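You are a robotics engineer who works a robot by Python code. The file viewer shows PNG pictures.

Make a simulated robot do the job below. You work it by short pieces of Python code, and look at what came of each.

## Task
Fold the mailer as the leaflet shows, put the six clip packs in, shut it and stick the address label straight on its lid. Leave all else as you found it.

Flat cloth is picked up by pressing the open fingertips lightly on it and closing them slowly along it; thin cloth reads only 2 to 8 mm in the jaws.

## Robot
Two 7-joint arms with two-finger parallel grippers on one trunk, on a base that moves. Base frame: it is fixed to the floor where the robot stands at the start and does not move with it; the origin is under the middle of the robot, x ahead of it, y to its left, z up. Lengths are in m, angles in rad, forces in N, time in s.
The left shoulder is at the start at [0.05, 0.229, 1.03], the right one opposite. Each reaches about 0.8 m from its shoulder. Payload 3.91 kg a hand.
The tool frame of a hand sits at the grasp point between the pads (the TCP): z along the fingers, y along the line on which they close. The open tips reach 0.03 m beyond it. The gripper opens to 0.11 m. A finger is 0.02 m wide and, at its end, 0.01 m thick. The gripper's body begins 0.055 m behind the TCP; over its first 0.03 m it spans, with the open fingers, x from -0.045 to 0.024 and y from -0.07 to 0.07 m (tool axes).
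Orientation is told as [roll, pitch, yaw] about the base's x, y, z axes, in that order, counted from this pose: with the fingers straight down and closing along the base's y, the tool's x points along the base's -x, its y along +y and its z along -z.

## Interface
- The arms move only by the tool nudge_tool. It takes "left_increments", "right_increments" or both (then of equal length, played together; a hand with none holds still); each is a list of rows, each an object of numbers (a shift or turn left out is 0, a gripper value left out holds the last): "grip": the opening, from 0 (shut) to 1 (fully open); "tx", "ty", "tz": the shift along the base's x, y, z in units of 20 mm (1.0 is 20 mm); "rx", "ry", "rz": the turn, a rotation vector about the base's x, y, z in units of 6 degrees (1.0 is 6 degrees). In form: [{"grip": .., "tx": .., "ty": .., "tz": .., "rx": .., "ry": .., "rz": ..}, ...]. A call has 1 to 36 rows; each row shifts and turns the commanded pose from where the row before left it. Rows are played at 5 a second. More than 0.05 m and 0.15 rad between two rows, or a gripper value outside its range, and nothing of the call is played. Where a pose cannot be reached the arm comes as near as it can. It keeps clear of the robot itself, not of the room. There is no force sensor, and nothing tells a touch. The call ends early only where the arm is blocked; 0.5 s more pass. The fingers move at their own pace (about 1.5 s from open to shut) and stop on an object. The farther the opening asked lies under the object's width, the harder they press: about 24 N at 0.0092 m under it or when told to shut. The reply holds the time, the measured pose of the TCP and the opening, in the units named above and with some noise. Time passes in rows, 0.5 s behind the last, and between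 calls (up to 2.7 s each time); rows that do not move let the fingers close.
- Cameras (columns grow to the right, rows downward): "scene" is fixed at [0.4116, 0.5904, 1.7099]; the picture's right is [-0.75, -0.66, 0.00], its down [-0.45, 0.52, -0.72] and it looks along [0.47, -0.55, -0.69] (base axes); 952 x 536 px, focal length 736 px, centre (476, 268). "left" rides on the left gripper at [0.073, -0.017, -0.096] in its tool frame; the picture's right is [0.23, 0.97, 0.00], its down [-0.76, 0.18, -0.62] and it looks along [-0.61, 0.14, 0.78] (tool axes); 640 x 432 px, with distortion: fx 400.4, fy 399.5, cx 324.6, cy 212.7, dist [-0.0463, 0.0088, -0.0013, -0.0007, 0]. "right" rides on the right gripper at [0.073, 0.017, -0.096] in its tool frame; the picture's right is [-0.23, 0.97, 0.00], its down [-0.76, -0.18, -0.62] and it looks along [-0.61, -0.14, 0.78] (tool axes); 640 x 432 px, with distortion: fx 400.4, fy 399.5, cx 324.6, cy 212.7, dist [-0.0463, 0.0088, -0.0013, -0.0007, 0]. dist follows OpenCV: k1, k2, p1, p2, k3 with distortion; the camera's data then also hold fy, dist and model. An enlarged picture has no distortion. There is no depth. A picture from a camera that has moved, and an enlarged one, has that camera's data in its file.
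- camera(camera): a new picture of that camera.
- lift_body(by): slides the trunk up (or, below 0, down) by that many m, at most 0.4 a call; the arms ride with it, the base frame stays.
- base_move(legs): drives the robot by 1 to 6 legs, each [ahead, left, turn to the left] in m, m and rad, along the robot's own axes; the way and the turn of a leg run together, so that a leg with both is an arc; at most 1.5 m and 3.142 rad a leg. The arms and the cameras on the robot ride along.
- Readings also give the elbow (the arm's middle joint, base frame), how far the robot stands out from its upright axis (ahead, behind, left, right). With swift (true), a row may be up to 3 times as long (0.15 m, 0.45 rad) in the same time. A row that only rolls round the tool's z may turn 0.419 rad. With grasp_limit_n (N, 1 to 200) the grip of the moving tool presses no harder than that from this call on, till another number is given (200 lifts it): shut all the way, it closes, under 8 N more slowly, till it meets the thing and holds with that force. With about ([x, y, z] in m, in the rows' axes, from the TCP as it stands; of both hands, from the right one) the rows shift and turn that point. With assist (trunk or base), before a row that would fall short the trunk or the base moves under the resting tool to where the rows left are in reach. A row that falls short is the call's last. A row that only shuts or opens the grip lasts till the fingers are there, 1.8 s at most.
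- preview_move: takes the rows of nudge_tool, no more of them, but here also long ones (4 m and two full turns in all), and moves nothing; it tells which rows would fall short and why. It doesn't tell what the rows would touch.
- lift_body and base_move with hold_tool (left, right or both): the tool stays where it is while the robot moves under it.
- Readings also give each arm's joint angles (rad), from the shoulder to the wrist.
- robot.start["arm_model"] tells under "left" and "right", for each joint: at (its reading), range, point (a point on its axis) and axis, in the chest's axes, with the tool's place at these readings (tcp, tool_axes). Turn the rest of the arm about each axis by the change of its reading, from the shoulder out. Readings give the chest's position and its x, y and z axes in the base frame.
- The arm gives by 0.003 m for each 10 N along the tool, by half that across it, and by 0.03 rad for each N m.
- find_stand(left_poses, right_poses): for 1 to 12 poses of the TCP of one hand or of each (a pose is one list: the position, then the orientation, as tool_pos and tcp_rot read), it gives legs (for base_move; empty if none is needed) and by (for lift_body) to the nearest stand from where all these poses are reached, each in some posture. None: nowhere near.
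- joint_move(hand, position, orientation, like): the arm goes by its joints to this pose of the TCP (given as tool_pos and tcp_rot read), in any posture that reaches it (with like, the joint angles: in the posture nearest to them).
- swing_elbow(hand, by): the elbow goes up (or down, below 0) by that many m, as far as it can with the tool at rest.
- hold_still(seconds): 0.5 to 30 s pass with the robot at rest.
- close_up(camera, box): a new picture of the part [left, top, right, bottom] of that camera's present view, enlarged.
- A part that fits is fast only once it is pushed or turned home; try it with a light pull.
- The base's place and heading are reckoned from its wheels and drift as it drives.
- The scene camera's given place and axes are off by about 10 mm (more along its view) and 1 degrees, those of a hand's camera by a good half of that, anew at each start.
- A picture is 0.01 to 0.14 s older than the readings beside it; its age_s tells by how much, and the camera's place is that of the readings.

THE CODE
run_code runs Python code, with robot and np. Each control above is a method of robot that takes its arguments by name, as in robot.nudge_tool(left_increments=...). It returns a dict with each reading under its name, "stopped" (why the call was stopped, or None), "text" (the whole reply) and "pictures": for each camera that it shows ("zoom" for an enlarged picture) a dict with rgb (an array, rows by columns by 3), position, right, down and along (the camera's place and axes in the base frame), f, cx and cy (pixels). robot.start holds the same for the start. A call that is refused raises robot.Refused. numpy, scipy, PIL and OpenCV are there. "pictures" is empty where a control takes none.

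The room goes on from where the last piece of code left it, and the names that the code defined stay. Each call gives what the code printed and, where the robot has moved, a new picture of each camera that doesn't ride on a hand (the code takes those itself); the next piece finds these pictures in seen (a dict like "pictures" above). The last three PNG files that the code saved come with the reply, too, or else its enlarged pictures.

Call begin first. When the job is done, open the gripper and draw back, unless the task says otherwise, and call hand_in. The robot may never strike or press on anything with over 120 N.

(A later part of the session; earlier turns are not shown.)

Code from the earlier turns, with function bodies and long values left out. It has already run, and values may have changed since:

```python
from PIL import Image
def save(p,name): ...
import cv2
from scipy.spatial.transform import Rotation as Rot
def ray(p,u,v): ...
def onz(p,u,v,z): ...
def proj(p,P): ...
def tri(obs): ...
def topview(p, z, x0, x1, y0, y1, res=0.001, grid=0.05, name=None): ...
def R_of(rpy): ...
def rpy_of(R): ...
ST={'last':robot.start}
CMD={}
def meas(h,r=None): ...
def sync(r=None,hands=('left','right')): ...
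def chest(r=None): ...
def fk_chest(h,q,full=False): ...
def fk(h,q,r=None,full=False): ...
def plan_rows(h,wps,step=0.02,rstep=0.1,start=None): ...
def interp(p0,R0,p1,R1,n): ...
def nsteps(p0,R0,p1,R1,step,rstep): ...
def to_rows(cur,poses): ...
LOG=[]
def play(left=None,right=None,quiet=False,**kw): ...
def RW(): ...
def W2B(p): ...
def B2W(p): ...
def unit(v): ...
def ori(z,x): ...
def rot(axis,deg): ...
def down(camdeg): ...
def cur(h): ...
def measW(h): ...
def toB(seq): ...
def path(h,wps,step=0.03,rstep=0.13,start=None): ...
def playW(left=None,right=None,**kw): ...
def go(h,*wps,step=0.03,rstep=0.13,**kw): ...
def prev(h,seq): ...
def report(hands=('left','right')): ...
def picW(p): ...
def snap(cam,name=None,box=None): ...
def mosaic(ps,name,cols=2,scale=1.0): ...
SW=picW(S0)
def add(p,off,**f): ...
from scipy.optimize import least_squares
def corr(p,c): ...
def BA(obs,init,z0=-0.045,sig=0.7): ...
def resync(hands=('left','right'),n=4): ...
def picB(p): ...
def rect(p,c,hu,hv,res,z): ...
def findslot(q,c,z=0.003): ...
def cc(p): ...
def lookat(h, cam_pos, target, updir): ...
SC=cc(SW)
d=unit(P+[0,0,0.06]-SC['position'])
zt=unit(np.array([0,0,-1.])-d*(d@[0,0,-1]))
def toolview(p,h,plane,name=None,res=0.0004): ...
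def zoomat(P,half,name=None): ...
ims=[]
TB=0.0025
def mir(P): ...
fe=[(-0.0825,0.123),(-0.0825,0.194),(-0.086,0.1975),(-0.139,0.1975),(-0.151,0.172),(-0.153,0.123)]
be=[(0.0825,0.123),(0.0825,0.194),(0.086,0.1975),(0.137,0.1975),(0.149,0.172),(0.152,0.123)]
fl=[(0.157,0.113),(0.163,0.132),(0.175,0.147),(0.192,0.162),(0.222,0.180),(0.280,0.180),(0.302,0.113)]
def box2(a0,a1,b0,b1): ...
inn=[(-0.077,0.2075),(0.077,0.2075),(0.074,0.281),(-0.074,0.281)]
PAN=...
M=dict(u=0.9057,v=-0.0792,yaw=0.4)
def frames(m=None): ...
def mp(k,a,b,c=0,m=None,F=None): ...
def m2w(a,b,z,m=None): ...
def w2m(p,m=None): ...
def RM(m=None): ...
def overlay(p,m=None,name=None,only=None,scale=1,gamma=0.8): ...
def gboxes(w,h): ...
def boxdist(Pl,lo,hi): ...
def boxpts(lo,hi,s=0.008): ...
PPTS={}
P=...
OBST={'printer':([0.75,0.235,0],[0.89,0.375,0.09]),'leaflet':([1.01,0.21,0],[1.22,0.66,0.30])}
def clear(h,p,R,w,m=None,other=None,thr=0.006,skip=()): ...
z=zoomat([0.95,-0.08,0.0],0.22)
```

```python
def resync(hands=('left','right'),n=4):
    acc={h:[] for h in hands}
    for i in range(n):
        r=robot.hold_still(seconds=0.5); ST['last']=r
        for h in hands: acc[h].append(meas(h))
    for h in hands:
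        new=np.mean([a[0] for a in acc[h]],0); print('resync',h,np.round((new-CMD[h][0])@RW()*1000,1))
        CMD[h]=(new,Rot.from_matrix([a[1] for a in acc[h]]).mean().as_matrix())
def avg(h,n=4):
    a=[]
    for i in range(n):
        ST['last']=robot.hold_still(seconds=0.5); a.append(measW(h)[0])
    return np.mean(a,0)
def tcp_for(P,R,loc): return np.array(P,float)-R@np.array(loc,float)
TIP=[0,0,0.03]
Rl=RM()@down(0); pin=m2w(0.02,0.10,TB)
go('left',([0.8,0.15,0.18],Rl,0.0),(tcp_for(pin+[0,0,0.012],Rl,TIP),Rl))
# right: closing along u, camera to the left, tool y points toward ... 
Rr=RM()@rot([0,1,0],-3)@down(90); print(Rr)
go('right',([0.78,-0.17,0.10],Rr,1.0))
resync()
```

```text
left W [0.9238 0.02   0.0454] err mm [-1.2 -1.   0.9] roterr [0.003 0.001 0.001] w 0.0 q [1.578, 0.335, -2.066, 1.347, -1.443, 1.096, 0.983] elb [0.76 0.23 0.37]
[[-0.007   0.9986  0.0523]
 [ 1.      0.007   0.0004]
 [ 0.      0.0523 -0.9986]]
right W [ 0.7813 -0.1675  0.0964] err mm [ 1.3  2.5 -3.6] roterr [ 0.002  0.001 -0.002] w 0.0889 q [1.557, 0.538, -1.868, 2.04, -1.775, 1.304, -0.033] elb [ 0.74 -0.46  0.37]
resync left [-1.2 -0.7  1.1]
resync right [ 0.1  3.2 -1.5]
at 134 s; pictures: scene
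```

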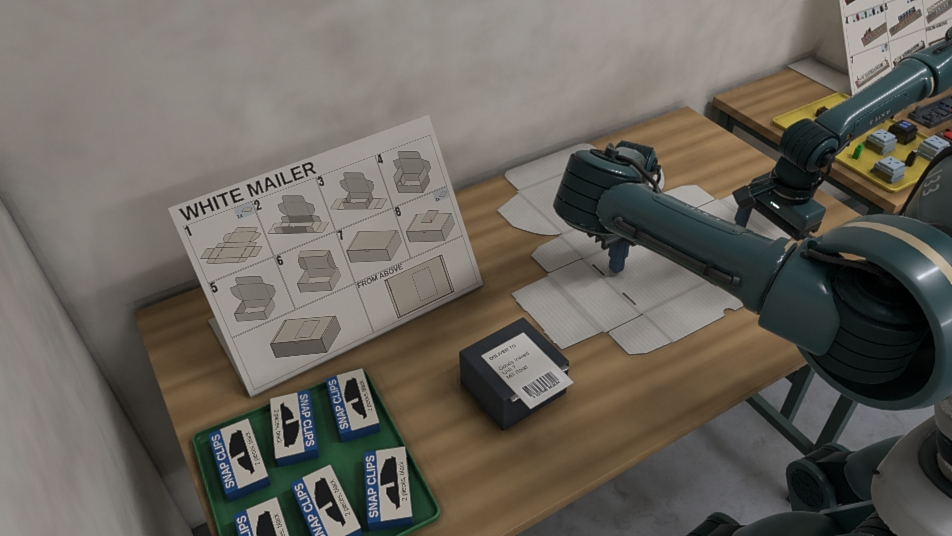

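```python
go('left',(tcp_for(pin+[0,0,-0.006],Rl,TIP),Rl),step=0.004)
print(avg('left'))
PADN=[0,-0.055,0.03]
e=m2w(-0.1547-0.005,-0.07,0.0)
go('right',(tcp_for(e+[0,0,0.015],Rr,PADN),Rr))
go('right',(tcp_for(e+[0,0,-0.001],Rr,PADN),Rr),step=0.003)
print(avg('right')+measW('right')[1]@PADN, e)
p=cc(snap('right')); overlay(p,name='a.png',scale=1.5)
zoomat(e+[0.03,0,0.03],0.08,'b.png');
```

```text
left W [0.9257 0.0202 0.0337] err mm [ 0.7 -0.7  7.2] roterr [0.001 0.    0.001] w 0.0 q [1.552, 0.325, -2.07, 1.316, -1.452, 1.08, 0.969] elb [0.76 0.23 0.36]
[0.9257 0.0202 0.0337]
right W [ 0.7989 -0.1503  0.0486] err mm [-1.  -0.4  0.8] roterr [-0.005 -0.006 -0.001] w 0.1099 q [1.457, 0.436, -1.92, 1.871, -1.857, 1.229, -0.061] elb [ 0.75 -0.43  0.34]
right W [ 0.7983 -0.1514  0.033 ] err mm [-1.6 -1.5  1.2] roterr [-0.006 -0.005 -0.   ] w 0.1097 q [1.429, 0.433, -1.934, 1.848, -1.881, 1.206, -0.068] elb [ 0.75 -0.42  0.34]
[ 0.745  -0.1519  0.    ] [ 0.7465 -0.1503  0.    ]
at 141 s; pictures: scene, a.png, b.png
```

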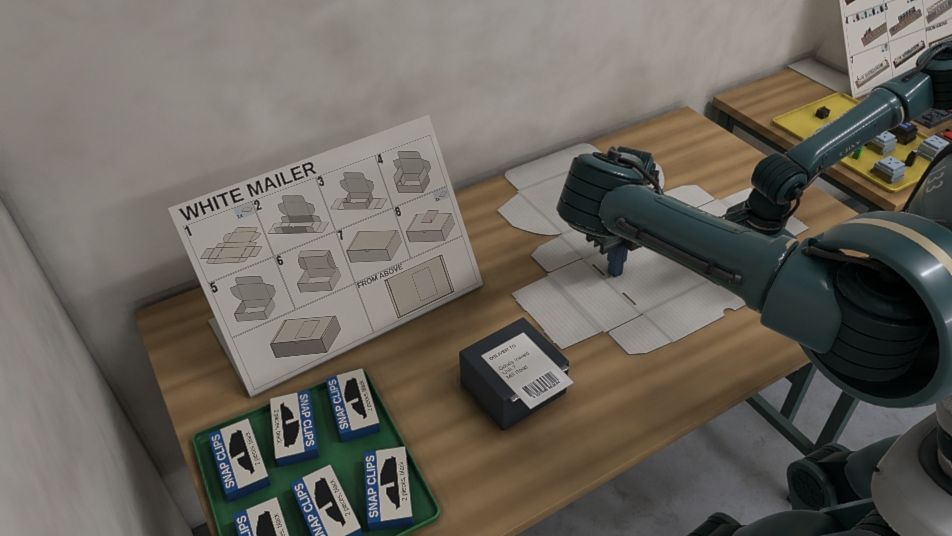

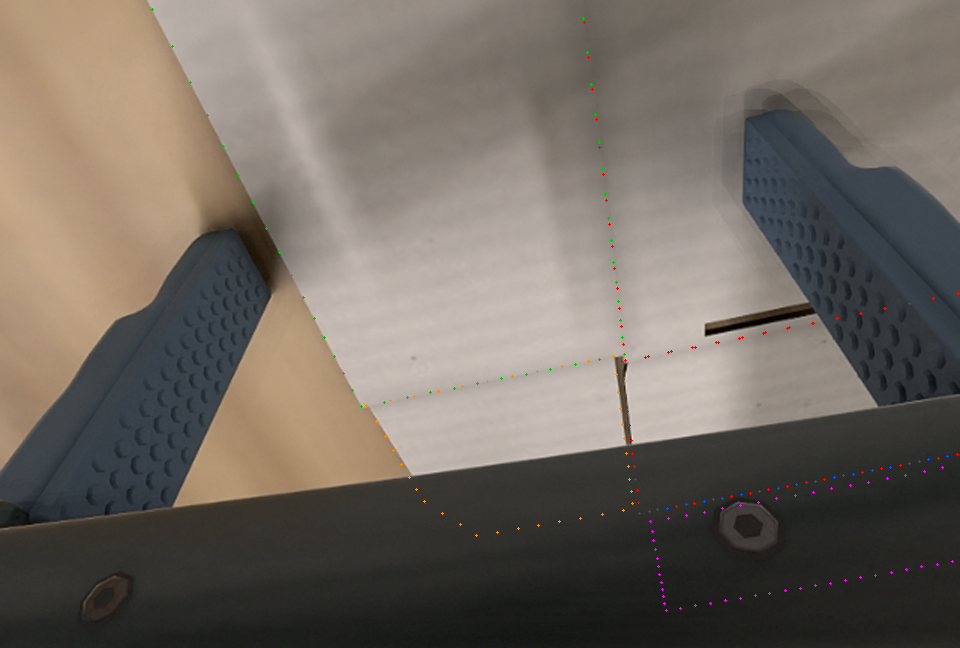

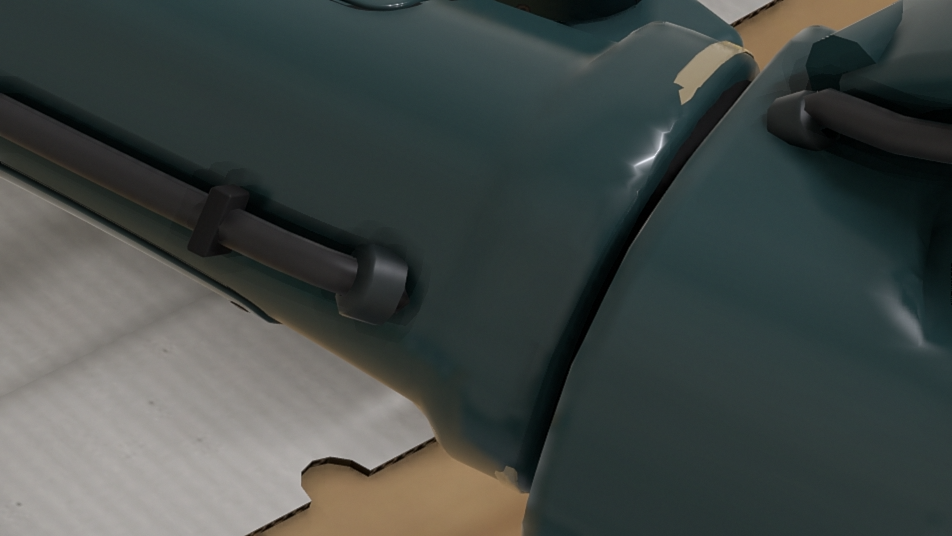

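```python
TB=0.003
HW=0.0752
def front_edge(th,b,dr=0.0):
    t=np.radians(th); r=HW+dr
    return m2w(-0.0795-r*np.cos(t),b,TB/2+r*np.sin(t))
def fl_pose(th,intf,dz):
    return (tcp_for(front_edge(th,-0.07)+[intf,0,dz],Rr,PADN),Rr)
go('right',fl_pose(0,0.004,-0.0018),step=0.002)
print(avg('right')+measW('right')[1]@PADN, front_edge(0,-0.07), avg('left',2))
p=cc(snap('right')); i1=overlay(p,scale=1)
playW(right=[fl_pose(t,0.004,-0.0018) for t in np.arange(2,20.1,2)])
print(avg('right')+measW('right')[1]@PADN, front_edge(20,-0.07))
p=cc(snap('right')); i2=overlay(p,dict(M,front=20),scale=1); mosaic([i1,i2],'a.png')
```

```text
right W [ 0.8066 -0.1509  0.0324] err mm [-2.3 -1.  -0.1] roterr [-0.002  0.007  0.005] w 0.1098 q [1.428, 0.428, -1.927, 1.812, -1.855, 1.203, -0.11] elb [ 0.75 -0.43  0.34]
[ 0.7531 -0.1516 -0.    ] [ 0.7515 -0.1503  0.0015] [0.9258 0.0202 0.0337]
right W [ 0.8128 -0.1518  0.0562] err mm [-0.5 -2.  -2.1] roterr [-0.004 -0.006 -0.001] w 0.1099 q [1.468, 0.438, -1.899, 1.836, -1.826, 1.239, -0.108] elb [ 0.75 -0.43  0.35]
[ 0.7597 -0.1523  0.0231] [ 0.756  -0.1502  0.0272]
at 150 s; pictures: scene, a.png
```

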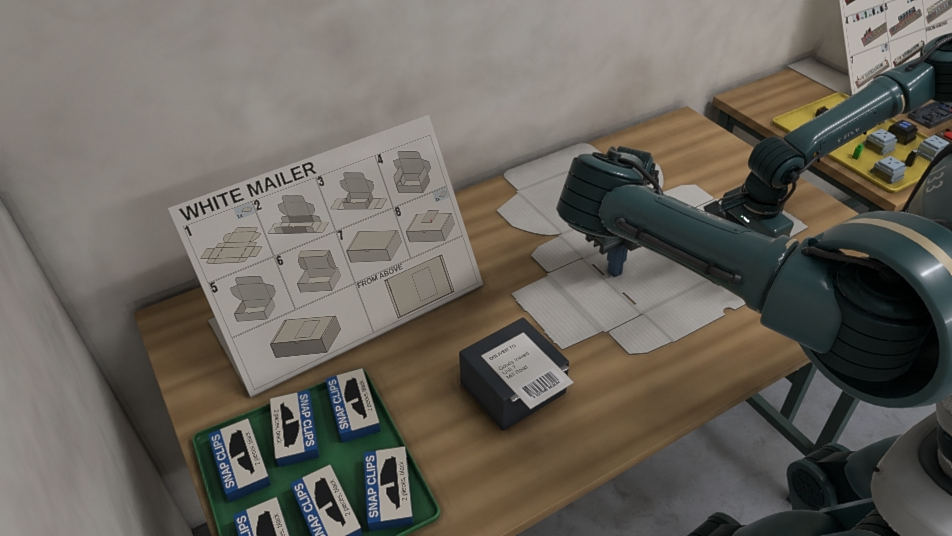

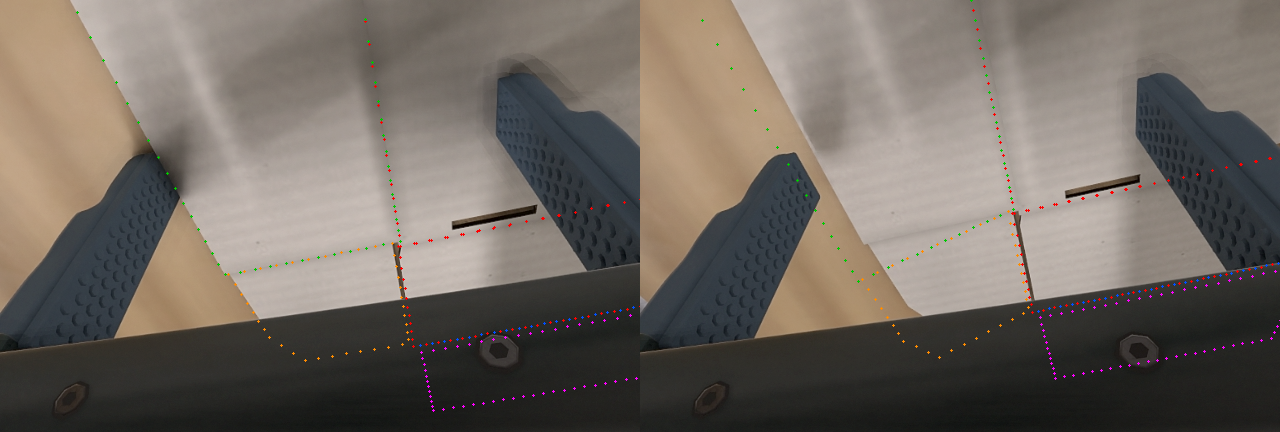

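```python
SL={'sLF':(-0.0418,0.1192),'sLB':(0.0418,0.1192),'sRF':(-0.0418,-0.1192),'sRB':(0.0418,-0.1192)}
def fit_slots(pics,update=True):
    A=[];B=[]
    for q in pics:
        for k,(a,b) in SL.items():
            f=findslot(q,m2w(a,b,0.0035),0.0035)
            if f is not None: A.append((a,b)); B.append(f[0][:2])
    A=np.array(A);B=np.array(B)
    if len(set(map(tuple,A)))<2: print('few slots',A,B); return
    a=A-A.mean(0); b=B-B.mean(0); yaw=np.arctan2((a[:,0]*b[:,1]-a[:,1]*b[:,0]).sum(),(a*b).sum())
    R=np.array([[np.cos(yaw),-np.sin(yaw)],[np.sin(yaw),np.cos(yaw)]]); t=B.mean(0)-R@A.mean(0)
    print('slots',len(A),t,np.degrees(yaw),'res mm',np.abs(A@R.T+t-B).max()*1000)
    if update: M.update(u=t[0],v=t[1],yaw=np.degrees(yaw))
go('left',(tcp_for(pin+[0,0,0.03],Rl,TIP),Rl))
go('left',(tcp_for(m2w(0.05,0.055,0.03),Rl,TIP),Rl,1.0)); robot.hold_still(seconds=1.5)
z=zoomat([0.9,-0.08,0.0],0.12); fit_slots([z]); overlay(z,name='a.png')
Rl=RM()@down(0); Rr=RM()@rot([0,1,0],-3)@down(90); pin=m2w(0.05,0.055,TB)
go('left',(tcp_for(pin+[0,0,0.006],Rl,TIP),Rl))
go('left',(tcp_for(pin+[0,0,-0.008],Rl,TIP),Rl),step=0.004)
```

```text
left W [0.9261 0.0223 0.0641] err mm [1.1 1.4 1.6] roterr [ 0.001 -0.002 -0.001] w 0.0 q [1.602, 0.351, -2.051, 1.368, -1.438, 1.119, 0.984] elb [0.76 0.23 0.38]
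left W [ 0.9557 -0.0228  0.0614] err mm [0.4 1.  1.4] roterr [0.001 0.004 0.001] w 0.052 q [1.545, 0.176, -2.004, 1.11, -1.388, 1.171, 0.906] elb [0.77 0.18 0.36]
slots 2 [ 0.9073 -0.0796] 0.8567901936098864 res mm 0.20365485977913433
left W [ 0.9596 -0.021   0.0393] err mm [3.2 2.8 0.3] roterr [-0.003  0.001  0.003] w 0.1098 q [1.499, 0.161, -2.012, 1.058, -1.4, 1.141, 0.89] elb [0.77 0.18 0.36]
left W [ 0.9595 -0.0219  0.0343] err mm [3.1 1.9 9.3] roterr [ 0.001 -0.005  0.001] w 0.1099 q [1.482, 0.15, -2.016, 1.037, -1.408, 1.131, 0.885] elb [0.77 0.17 0.35]
at 156 s; pictures: scene, a.png
```

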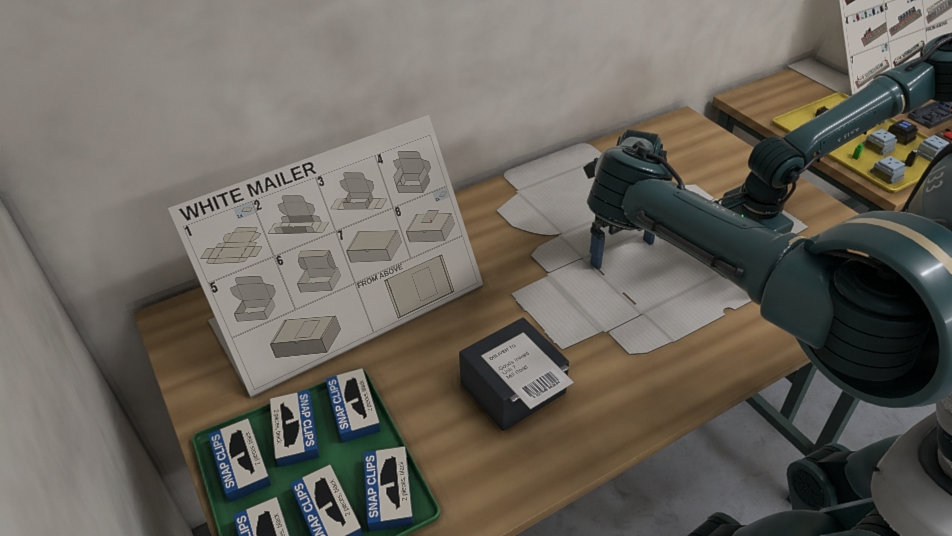

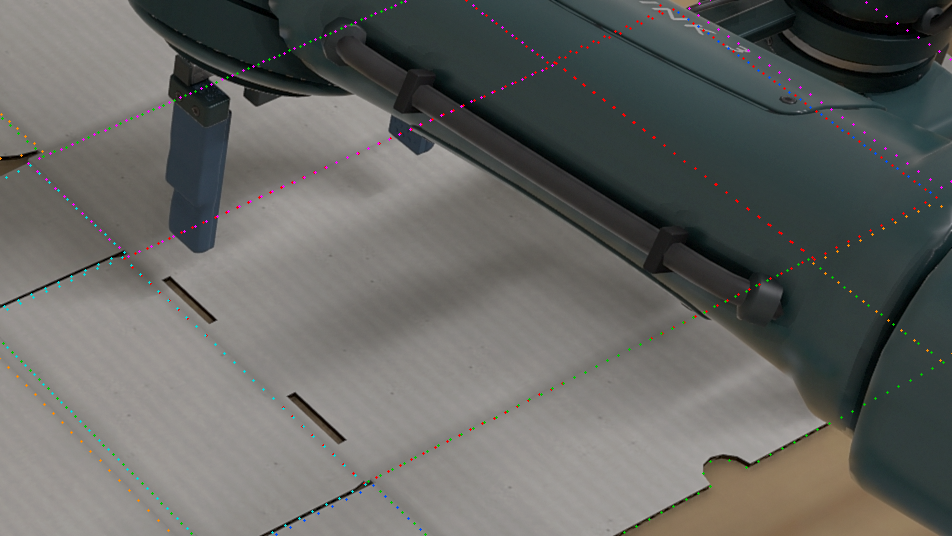

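```python
def fl_pose(th,intf,dz,b=-0.06):
    return (tcp_for(front_edge(th,b)+[intf,0,dz],Rr,PADN),Rr)
go('right',fl_pose(0,-0.006,0.02),fl_pose(0,-0.006,0.003),step=0.01)
resync(('right',))
go('right',fl_pose(0,-0.003,-0.0015),fl_pose(0,0.0035,-0.0015),step=0.002)
print(avg('right')+measW('right')[1]@PADN, front_edge(0,-0.06), avg('left',2))
p=cc(snap('right')); i1=overlay(p,scale=1)
playW(right=[fl_pose(t,0.0035,-0.0015) for t in np.arange(1.5,12.1,1.5)])
print(avg('right')+measW('right')[1]@PADN, front_edge(12,-0.06))
p=cc(snap('right')); i2=overlay(p,dict(M,front=12),scale=1); mosaic([i1,i2],'a.png')
```

```text
right W [ 0.7999 -0.1437  0.0344] err mm [-0.9 -2.6 -2.9] roterr [-0.005 -0.008  0.001] w 0.1099 q [1.424, 0.41, -1.922, 1.834, -1.881, 1.216, -0.066] elb [ 0.75 -0.42  0.33]
resync right [-1.  -2.6 -2.6]
right W [ 0.8085 -0.1416  0.0348] err mm [-1.8 -0.5  2. ] roterr [ 0.005  0.012 -0.   ] w 0.1102 q [1.417, 0.401, -1.911, 1.787, -1.85, 1.208, -0.113] elb [ 0.75 -0.42  0.33]
[ 0.7551 -0.1426  0.0026] [ 0.7535 -0.1419  0.0015] [ 0.9598 -0.022   0.0343]
right W [ 0.8122 -0.1403  0.0501] err mm [0.3 0.8 1.6] roterr [ 0.005  0.005 -0.001] w 0.1101 q [1.445, 0.41, -1.892, 1.805, -1.826, 1.23, -0.119] elb [ 0.75 -0.42  0.34]
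[ 0.7586 -0.1409  0.0175] [ 0.7551 -0.1419  0.0171]
at 168 s; pictures: scene, a.png
```

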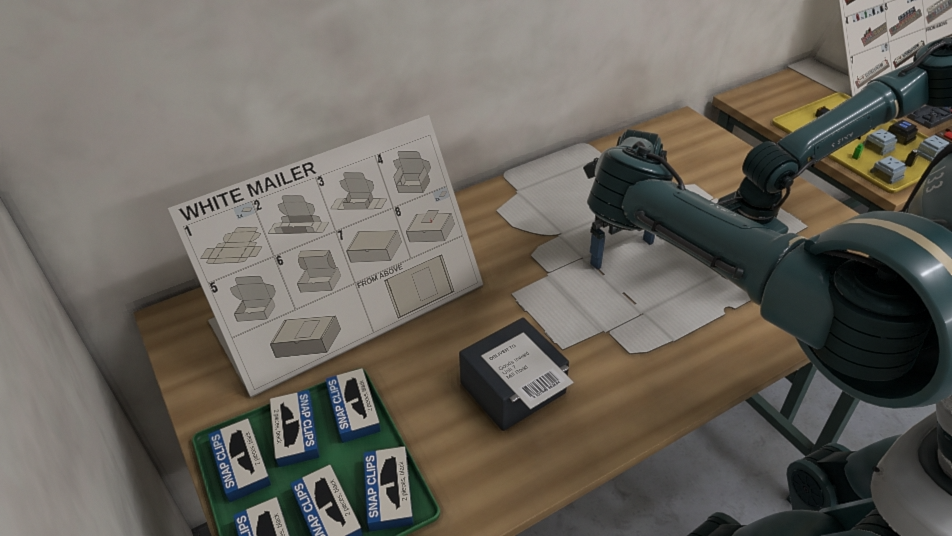

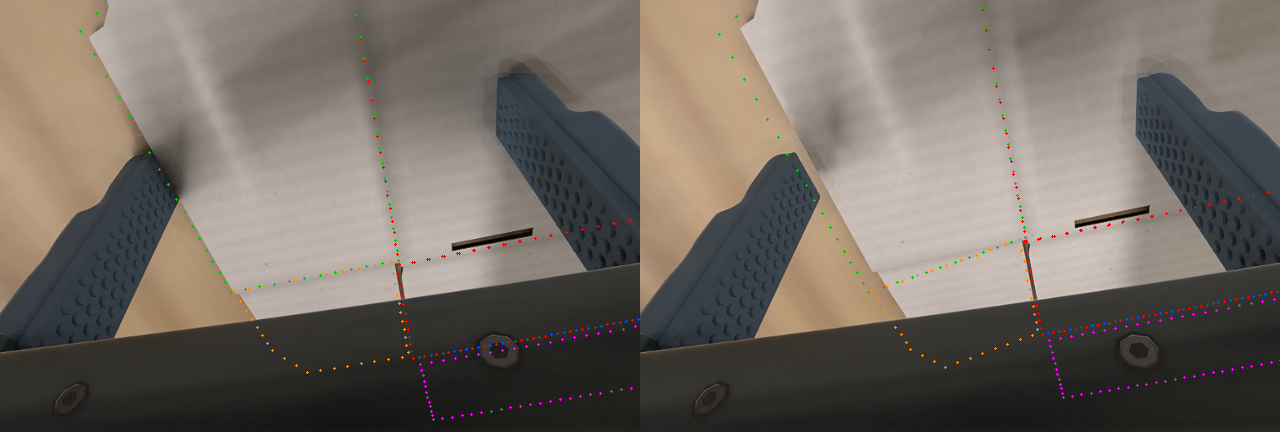

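```python
def fit_pts(obs,free,m=None,update=True):
    # obs: (pic,panel,a,b,c,u,v)
    m=dict(m or M)
    def res(x):
        mm=dict(m); mm.update(zip(free,x)); F=frames(mm); out=[]
        for p,k,a,b,c,u,v in obs:
            P=mp(k,a,b,c,F=F); out+=list((proj(p,P)[0]-[u,v])*np.linalg.norm(P-p['position'])/p['f']*1000)
        return np.array(out)
    s=least_squares(res,[m[k] for k in free],x_scale=[0.001 if k in('u','v','z') else 1 for k in free])
    print(dict(zip(free,np.round(s.x,4).tolist())),'res mm',np.round(res(s.x),1))
    m.update(zip(free,s.x))
    if update: M.update(m)
    return m
z=zoomat(m2w(-0.13,0.1,0),0.06); overlay(z,name='a.png')
for t in LOG[-8:]:
    print([l for l in t.split('\n') if l.startswith(('chest position','robot x'))])
```

```text
['robot x, y, heading: [0.3634, -0.2109, -0.31]', 'chest position: [0.3627, -0.2083, 1.1816]']
['robot x, y, heading: [0.3634, -0.211, -0.31]', 'chest position: [0.3655, -0.2079, 1.1802]']
['robot x, y, heading: [0.3634, -0.2109, -0.31]', 'chest position: [0.3655, -0.208, 1.1803]']
['robot x, y, heading: [0.3635, -0.2109, -0.31]', 'chest position: [0.3656, -0.2079, 1.1803]']
['robot x, y, heading: [0.3634, -0.2109, -0.31]', 'chest position: [0.3635, -0.2073, 1.1828]']
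['robot x, y, heading: [0.3634, -0.2109, -0.31]', 'chest position: [0.3635, -0.2074, 1.1825]']
['robot x, y, heading: [0.3634, -0.2109, -0.31]', 'chest position: [0.3634, -0.2074, 1.1825]']
['robot x, y, heading: [0.3634, -0.2109, -0.31]', 'chest position: [0.3636, -0.2075, 1.1825]']
at 168 s; pictures: a.png
```

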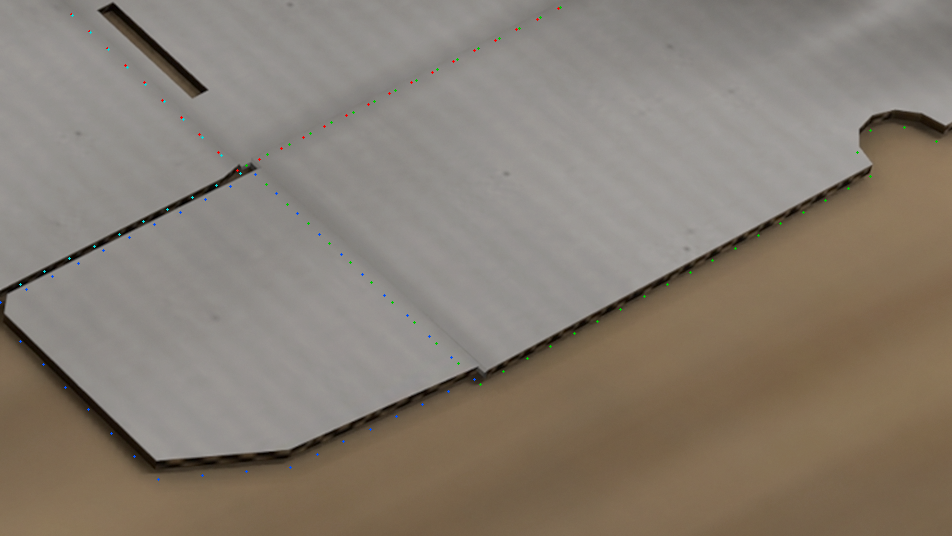

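```python
def ch(): return np.round((B2W(ST['last']['chest position'])-[0.409,-0.087,0.382])*1000,1)
p0,R0=cur('right')
for d in ([0,0,0.01],[0,0,0.01],[0,0,0.001],[0,0,-0.001],[0,0,-0.01],[0,0,-0.01],[-0.01,0,0],[-0.002,0,0],[0.002,0,0],[0,0,0.002],[0,0,0.002],[0,0,0.002],[0,0,-0.002],[0,0,-0.002],[0,0,-0.002]):
    p0=p0+d; go('right',(p0,R0),quiet=True,step=0.005); c1=ch()
    a=avg('right',3); print(d,c1,ch(),np.round((a-p0)*1000,1),np.round(ST['last']['chest axes'][2],4))
```

```text
[0, 0, 0.01] [1.  2.4 1. ] [1.  2.4 1. ] [0.7 1.5 0.3] [-0.0015  0.0005  1.    ]
[0, 0, 0.01] [0.9 2.3 1.2] [1.  2.4 0.8] [1.  0.7 1.4] [-0.0015  0.0005  1.    ]
[0, 0, 0.001] [1.  2.4 0.8] [1.  2.4 0.8] [1.  0.2 1. ] [-0.0015  0.0005  1.    ]
[0, 0, -0.001] [1.  2.4 0.8] [1.  2.4 0.8] [ 0.2 -0.3  1.9] [-0.0015  0.0005  1.    ]
[0, 0, -0.01] [1.  2.4 0.8] [1.  2.4 0.8] [-1.9  0.2  1.1] [-0.0015  0.0005  1.    ]
[0, 0, -0.01] [1.  2.4 0.8] [1.  2.4 0.8] [-0.2  1.   0.1] [-0.0015  0.0005  1.    ]
[-0.01, 0, 0] [1.  2.4 0.8] [1.  2.4 0.8] [1.5 0.1 0.2] [-0.0015  0.0005  1.    ]
[-0.002, 0, 0] [1.  2.4 0.8] [1.  2.4 0.8] [-1.1 -0.2  0.2] [-0.0015  0.0005  1.    ]
[0.002, 0, 0] [1.  2.4 0.8] [1.  2.4 0.8] [-0.3  1.3  0.7] [-0.0015  0.0005  1.    ]
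[0, 0, 0.002] [1.  2.4 0.8] [1.  2.4 0.8] [ 0.  -0.   0.7] [-0.0015  0.0005  1.    ]
[0, 0, 0.002] [1.  2.4 0.8] [1.  2.4 0.8] [-1.  -1.   1.8] [-0.0015  0.0005  1.    ]
[0, 0, 0.002] [1.  2.4 0.8] [1.  2.4 0.8] [-0.6  1.6  0.4] [-0.0015  0.0005  1.    ]
[0, 0, -0.002] [1.  2.4 0.8] [1.  2.4 0.8] [0.7 0.  1.2] [-0.0015  0.0005  1.    ]
[0, 0, -0.002] [1.  2.4 0.8] [1.  2.4 0.8] [-1.2 -1.5  0.1] [-0.0015  0.0005  1.    ]
[0, 0, -0.002] [1.  2.4 0.8] [1.  2.4 0.8] [0.2 0.5 2.4] [-0.0015  0.0005  1.    ]
at 199 s; pictures: scene
```

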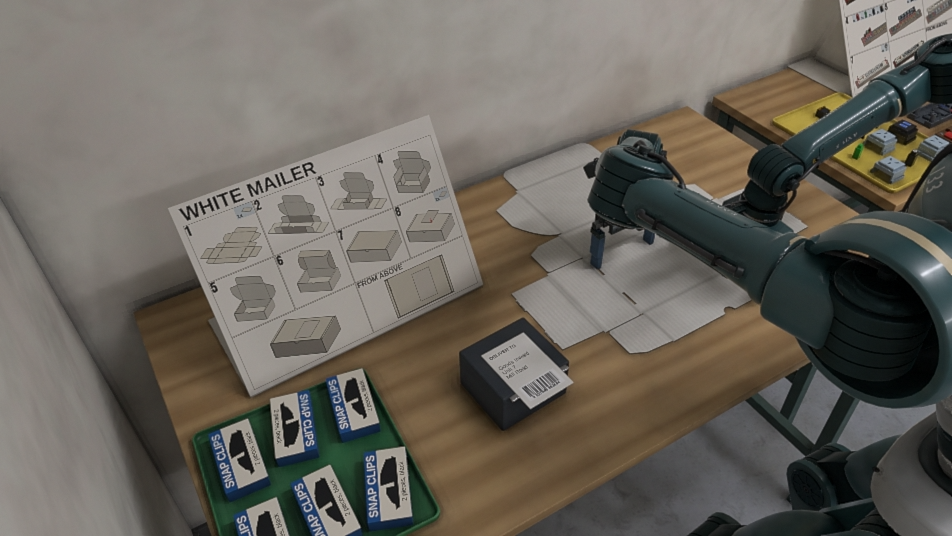

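```python
go('right',fl_pose(0,-0.006,0.02),fl_pose(0,-0.005,-0.0035),step=0.005)
go('right',fl_pose(0,0.003,-0.003),step=0.002)
print(avg('right',2)+measW('right')[1]@PADN, front_edge(0,-0.06))
p=cc(snap('right')); i1=overlay(p,scale=1)
playW(right=[fl_pose(t,0.003,-0.004) for t in np.arange(2,20.1,2)])
print(avg('right',2)+measW('right')[1]@PADN, front_edge(20,-0.06))
p=cc(snap('right')); i2=overlay(p,dict(M,front=20),scale=1); mosaic([i1,i2],'a.png')
```

```text
right W [ 0.8022 -0.1416  0.0338] err mm [ 0.3 -0.6  3. ] roterr [0.004 0.008 0.001] w 0.11 q [1.433, 0.4, -1.934, 1.812, -1.854, 1.196, -0.086] elb [ 0.75 -0.42  0.34]
right W [ 0.8092 -0.1411  0.0335] err mm [-0.6 -0.1  2.2] roterr [0.006 0.013 0.001] w 0.1099 q [1.431, 0.398, -1.927, 1.785, -1.836, 1.194, -0.115] elb [ 0.75 -0.42  0.33]
[ 0.7556 -0.1418  0.0014] [ 0.7535 -0.1419  0.0015]
right W [ 0.814  -0.1402  0.0566] err mm [-0.4  0.8  0.5] roterr [ 0.004  0.005 -0.   ] w 0.1102 q [1.473, 0.408, -1.897, 1.808, -1.799, 1.229, -0.12] elb [ 0.76 -0.42  0.35]
[ 0.7605 -0.1414  0.0237] [ 0.758  -0.1418  0.0272]
at 206 s; pictures: scene, a.png
```

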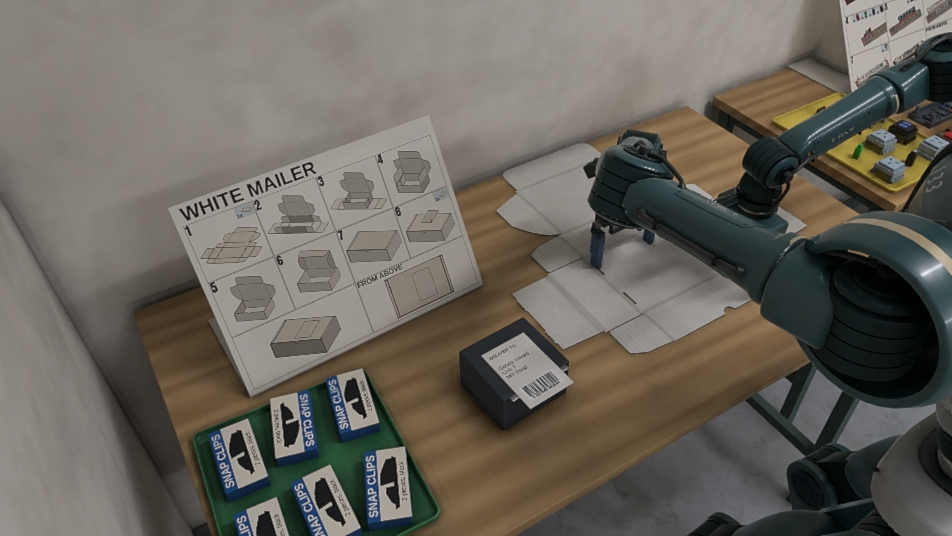

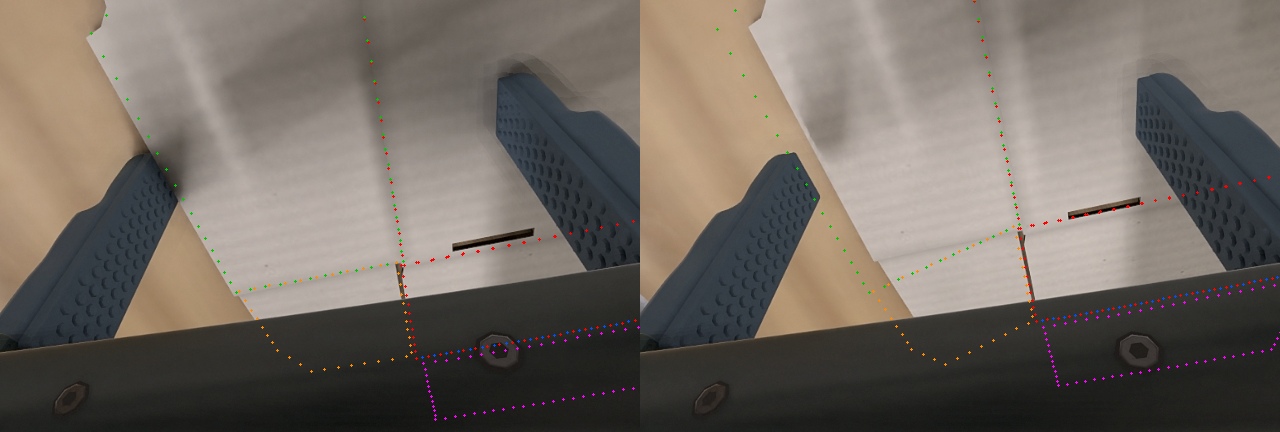

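```python
go('right',fl_pose(0,-0.006,0.02),fl_pose(0,-0.005,-0.002),step=0.005)
ims=[]
for it in (-0.002,0.001,0.003,0.005,0.007):
    go('right',fl_pose(0,it,-0.002),step=0.002,quiet=True)
    a=avg('right',3); print(it,np.round((a-cur('right')[0])*1000,1),a+measW('right')[1]@PADN,np.round(Rot.from_matrix(measW('right')[1]@Rr.T).as_rotvec(),3),avg('left',1),ch())
    p=cc(snap('right')); ims.append(overlay(p,scale=2)[100:700,100:1100])
mosaic(ims[1:],'a.png',scale=0.7)
```

```text
right W [ 0.802  -0.1403  0.0334] err mm [0.2 0.8 1.1] roterr [ 0.003  0.008 -0.001] w 0.1102 q [1.428, 0.405, -1.927, 1.815, -1.859, 1.201, -0.086] elb [ 0.75 -0.42  0.33]
-0.002 [0.1 0.5 0.5] [ 0.7514 -0.1412  0.0003] [ 0.006  0.006 -0.   ] [ 0.959  -0.0221  0.0328] [1.1 2.3 0.8]
0.001 [-0.8  0.3  1.4] [ 0.7534 -0.1415  0.0013] [0.005 0.007 0.002] [ 0.959  -0.0221  0.0328] [1.  2.3 0.8]
0.003 [ 0.6 -1.   0.7] [ 0.7568 -0.1427  0.0006] [ 0.004  0.007 -0.001] [ 0.959  -0.0221  0.0328] [1.1 2.3 0.8]
0.005 [-1.  -0.8  0.6] [ 0.7571 -0.1426  0.0007] [ 0.003  0.012 -0.   ] [ 0.959  -0.0221  0.0328] [0.9 2.2 0.8]
0.007 [-2.5  0.3  0.4] [ 0.7575 -0.1416  0.0007] [0.005 0.014 0.003] [ 0.9591 -0.0221  0.0328] [0.8 2.3 0.8]
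at 221 s; pictures: scene, a.png
```

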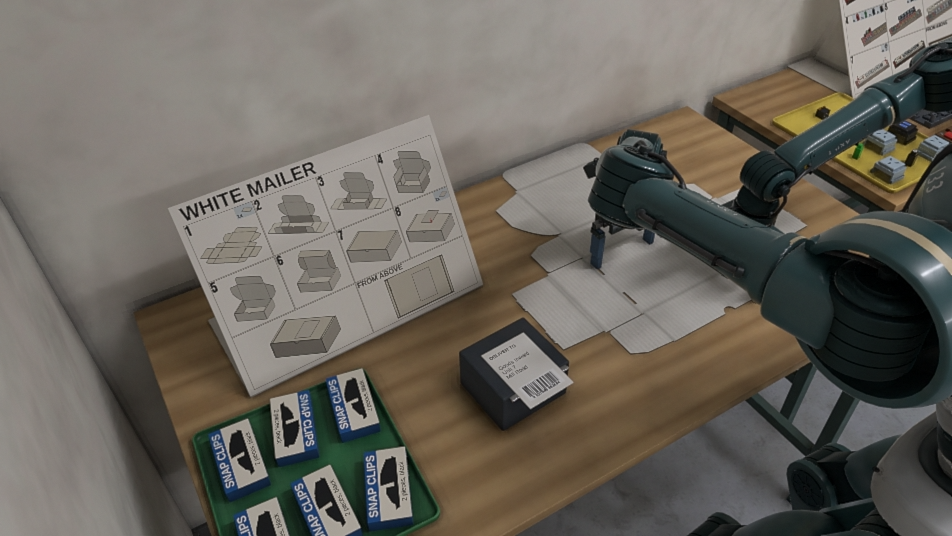

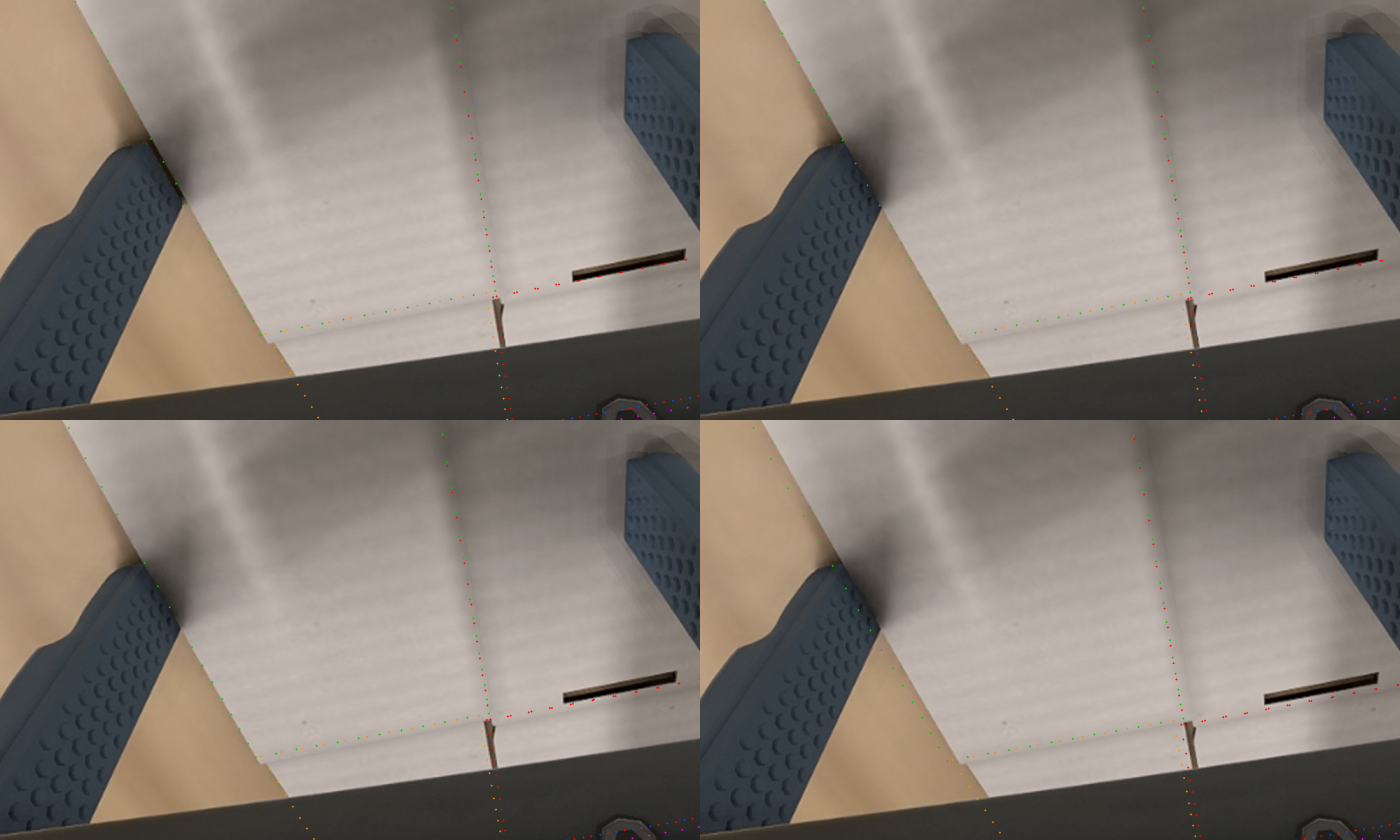

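```python
ims=[]
for t0,t1 in ((0,6),(6,14),(14,24)):
    playW(right=[fl_pose(t,0.0065,-0.002) for t in np.linspace(t0,t1,6)[1:]])
    p=cc(snap('right')); ims.append(overlay(p,dict(M,front=t1),scale=1))
mosaic(ims,'a.png')
```

```text
right W [ 0.8118 -0.1419  0.0396] err mm [-1.9 -0.8 -0.6] roterr [0.002 0.014 0.002] w 0.1098 q [1.436, 0.403, -1.913, 1.785, -1.826, 1.21, -0.126] elb [ 0.75 -0.42  0.33]
right W [ 0.8149 -0.1403  0.0517] err mm [-0.7  0.7  1.2] roterr [0.005 0.005 0.002] w 0.1101 q [1.459, 0.407, -1.895, 1.796, -1.81, 1.227, -0.127] elb [ 0.75 -0.42  0.34]
right W [ 0.8187 -0.1398  0.0637] err mm [-1.1  1.1  0.8] roterr [0.005 0.005 0.002] w 0.1101 q [1.48, 0.414, -1.88, 1.801, -1.785, 1.244, -0.14] elb [ 0.75 -0.42  0.35]
at 225 s; pictures: scene, a.png
```

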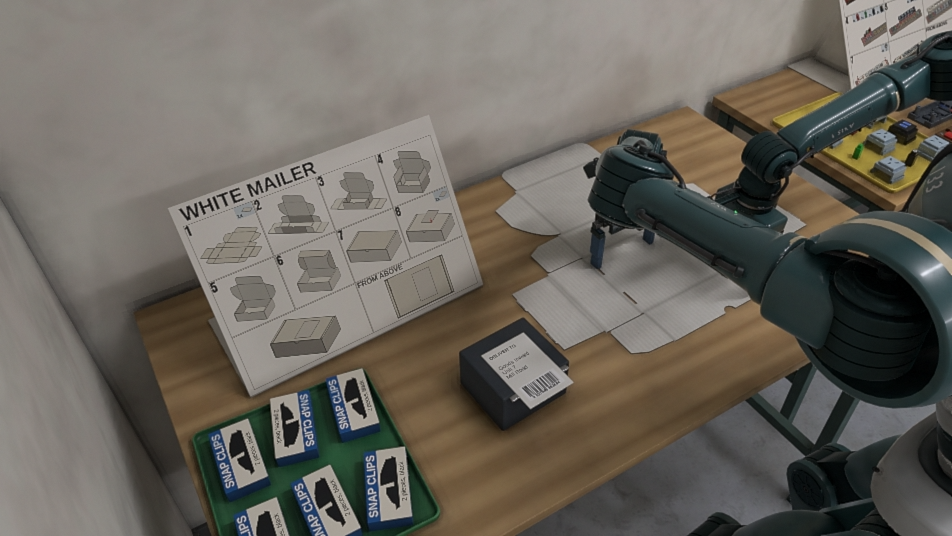

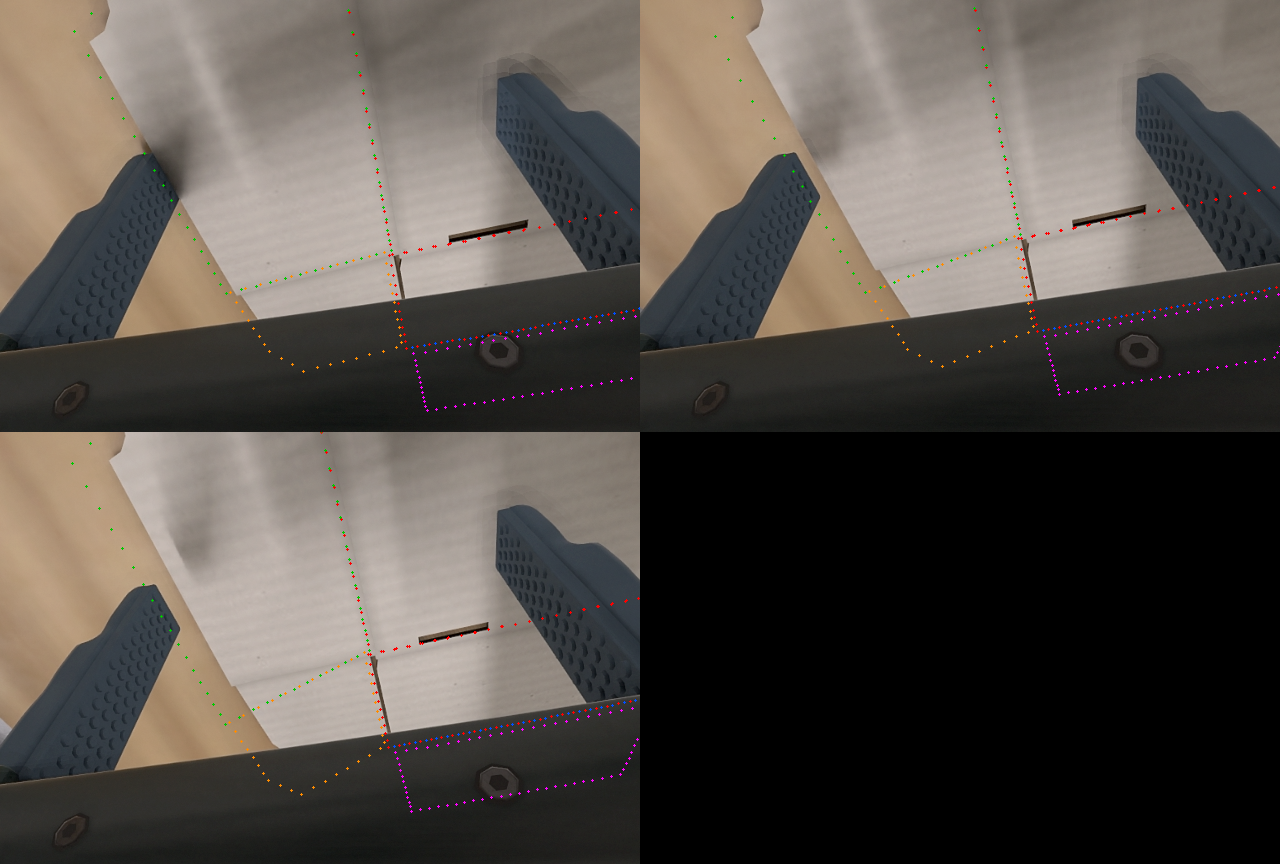

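```python
z=zoomat(m2w(-0.13,0.1,0),0.06); z2=zoomat([0.9,-0.08,0.0],0.12); p=cc(snap('right'))
fit_slots([z,z2,p]); overlay(z,name='a.png')
```

```text
slots 2 [ 0.9084 -0.0814] 1.4305720983235608 res mm 0.2614098229467565
at 225 s; pictures: a.png
```

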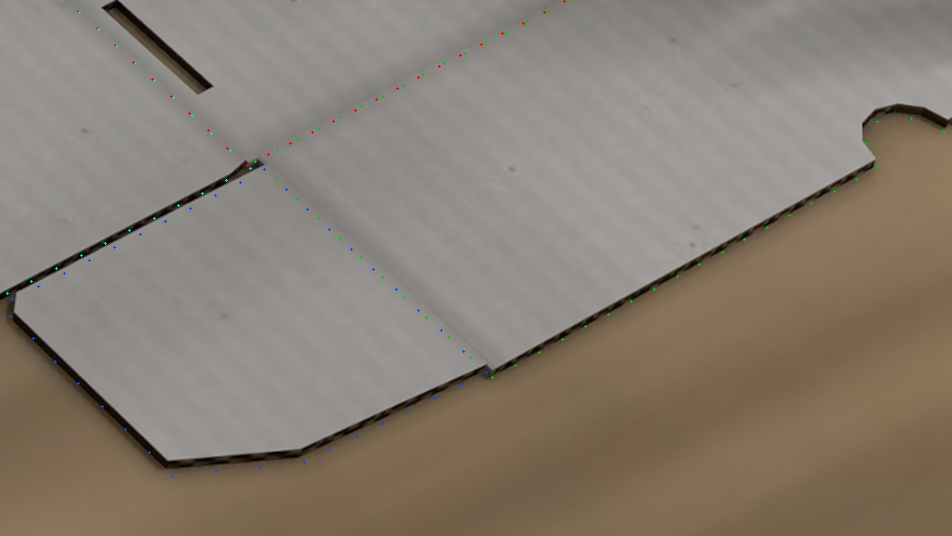

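```python
go('right',([0.82,-0.20,0.12],Rr),([0.80,-0.33,0.15],Rr))
pl,Rl=cur('left'); print(pl)
go('left',(pl+[0,0,0.005],Rl),step=0.003)
pl,Rl=cur('left')
go('left',(pl+[-0.06,-0.015,0],Rl),step=0.008)
M0=dict(M); M['u']-=0.06; M['v']-=0.015
z=zoomat([0.85,-0.09,0.0],0.16); overlay(z,name='a.png'); fit_slots([z,cc(snap('left'))])
```

```text
right W [ 0.7998 -0.3311  0.1524] err mm [-0.2 -1.1  2.4] roterr [ 0.005  0.004 -0.   ] w 0.1101 q [1.693, 1.075, -1.852, 2.124, -1.649, 1.365, -0.531] elb [ 0.63 -0.58  0.4 ]
[ 0.9564 -0.0238  0.025 ]
left W [ 0.9593 -0.0223  0.0329] err mm [2.9 1.5 2.9] roterr [ 0.    -0.005  0.009] w 0.1098 q [1.494, 0.148, -2.026, 1.044, -1.396, 1.127, 0.895] elb [0.77 0.17 0.35]
left W [ 0.8999 -0.0367  0.0344] err mm [3.5 2.1 4.4] roterr [ 0.    -0.008  0.001] w 0.1099 q [1.548, 0.213, -2.07, 1.358, -1.485, 1.072, 1.143] elb [0.77 0.19 0.36]
few slots [] []
at 230 s; pictures: scene, a.png
```

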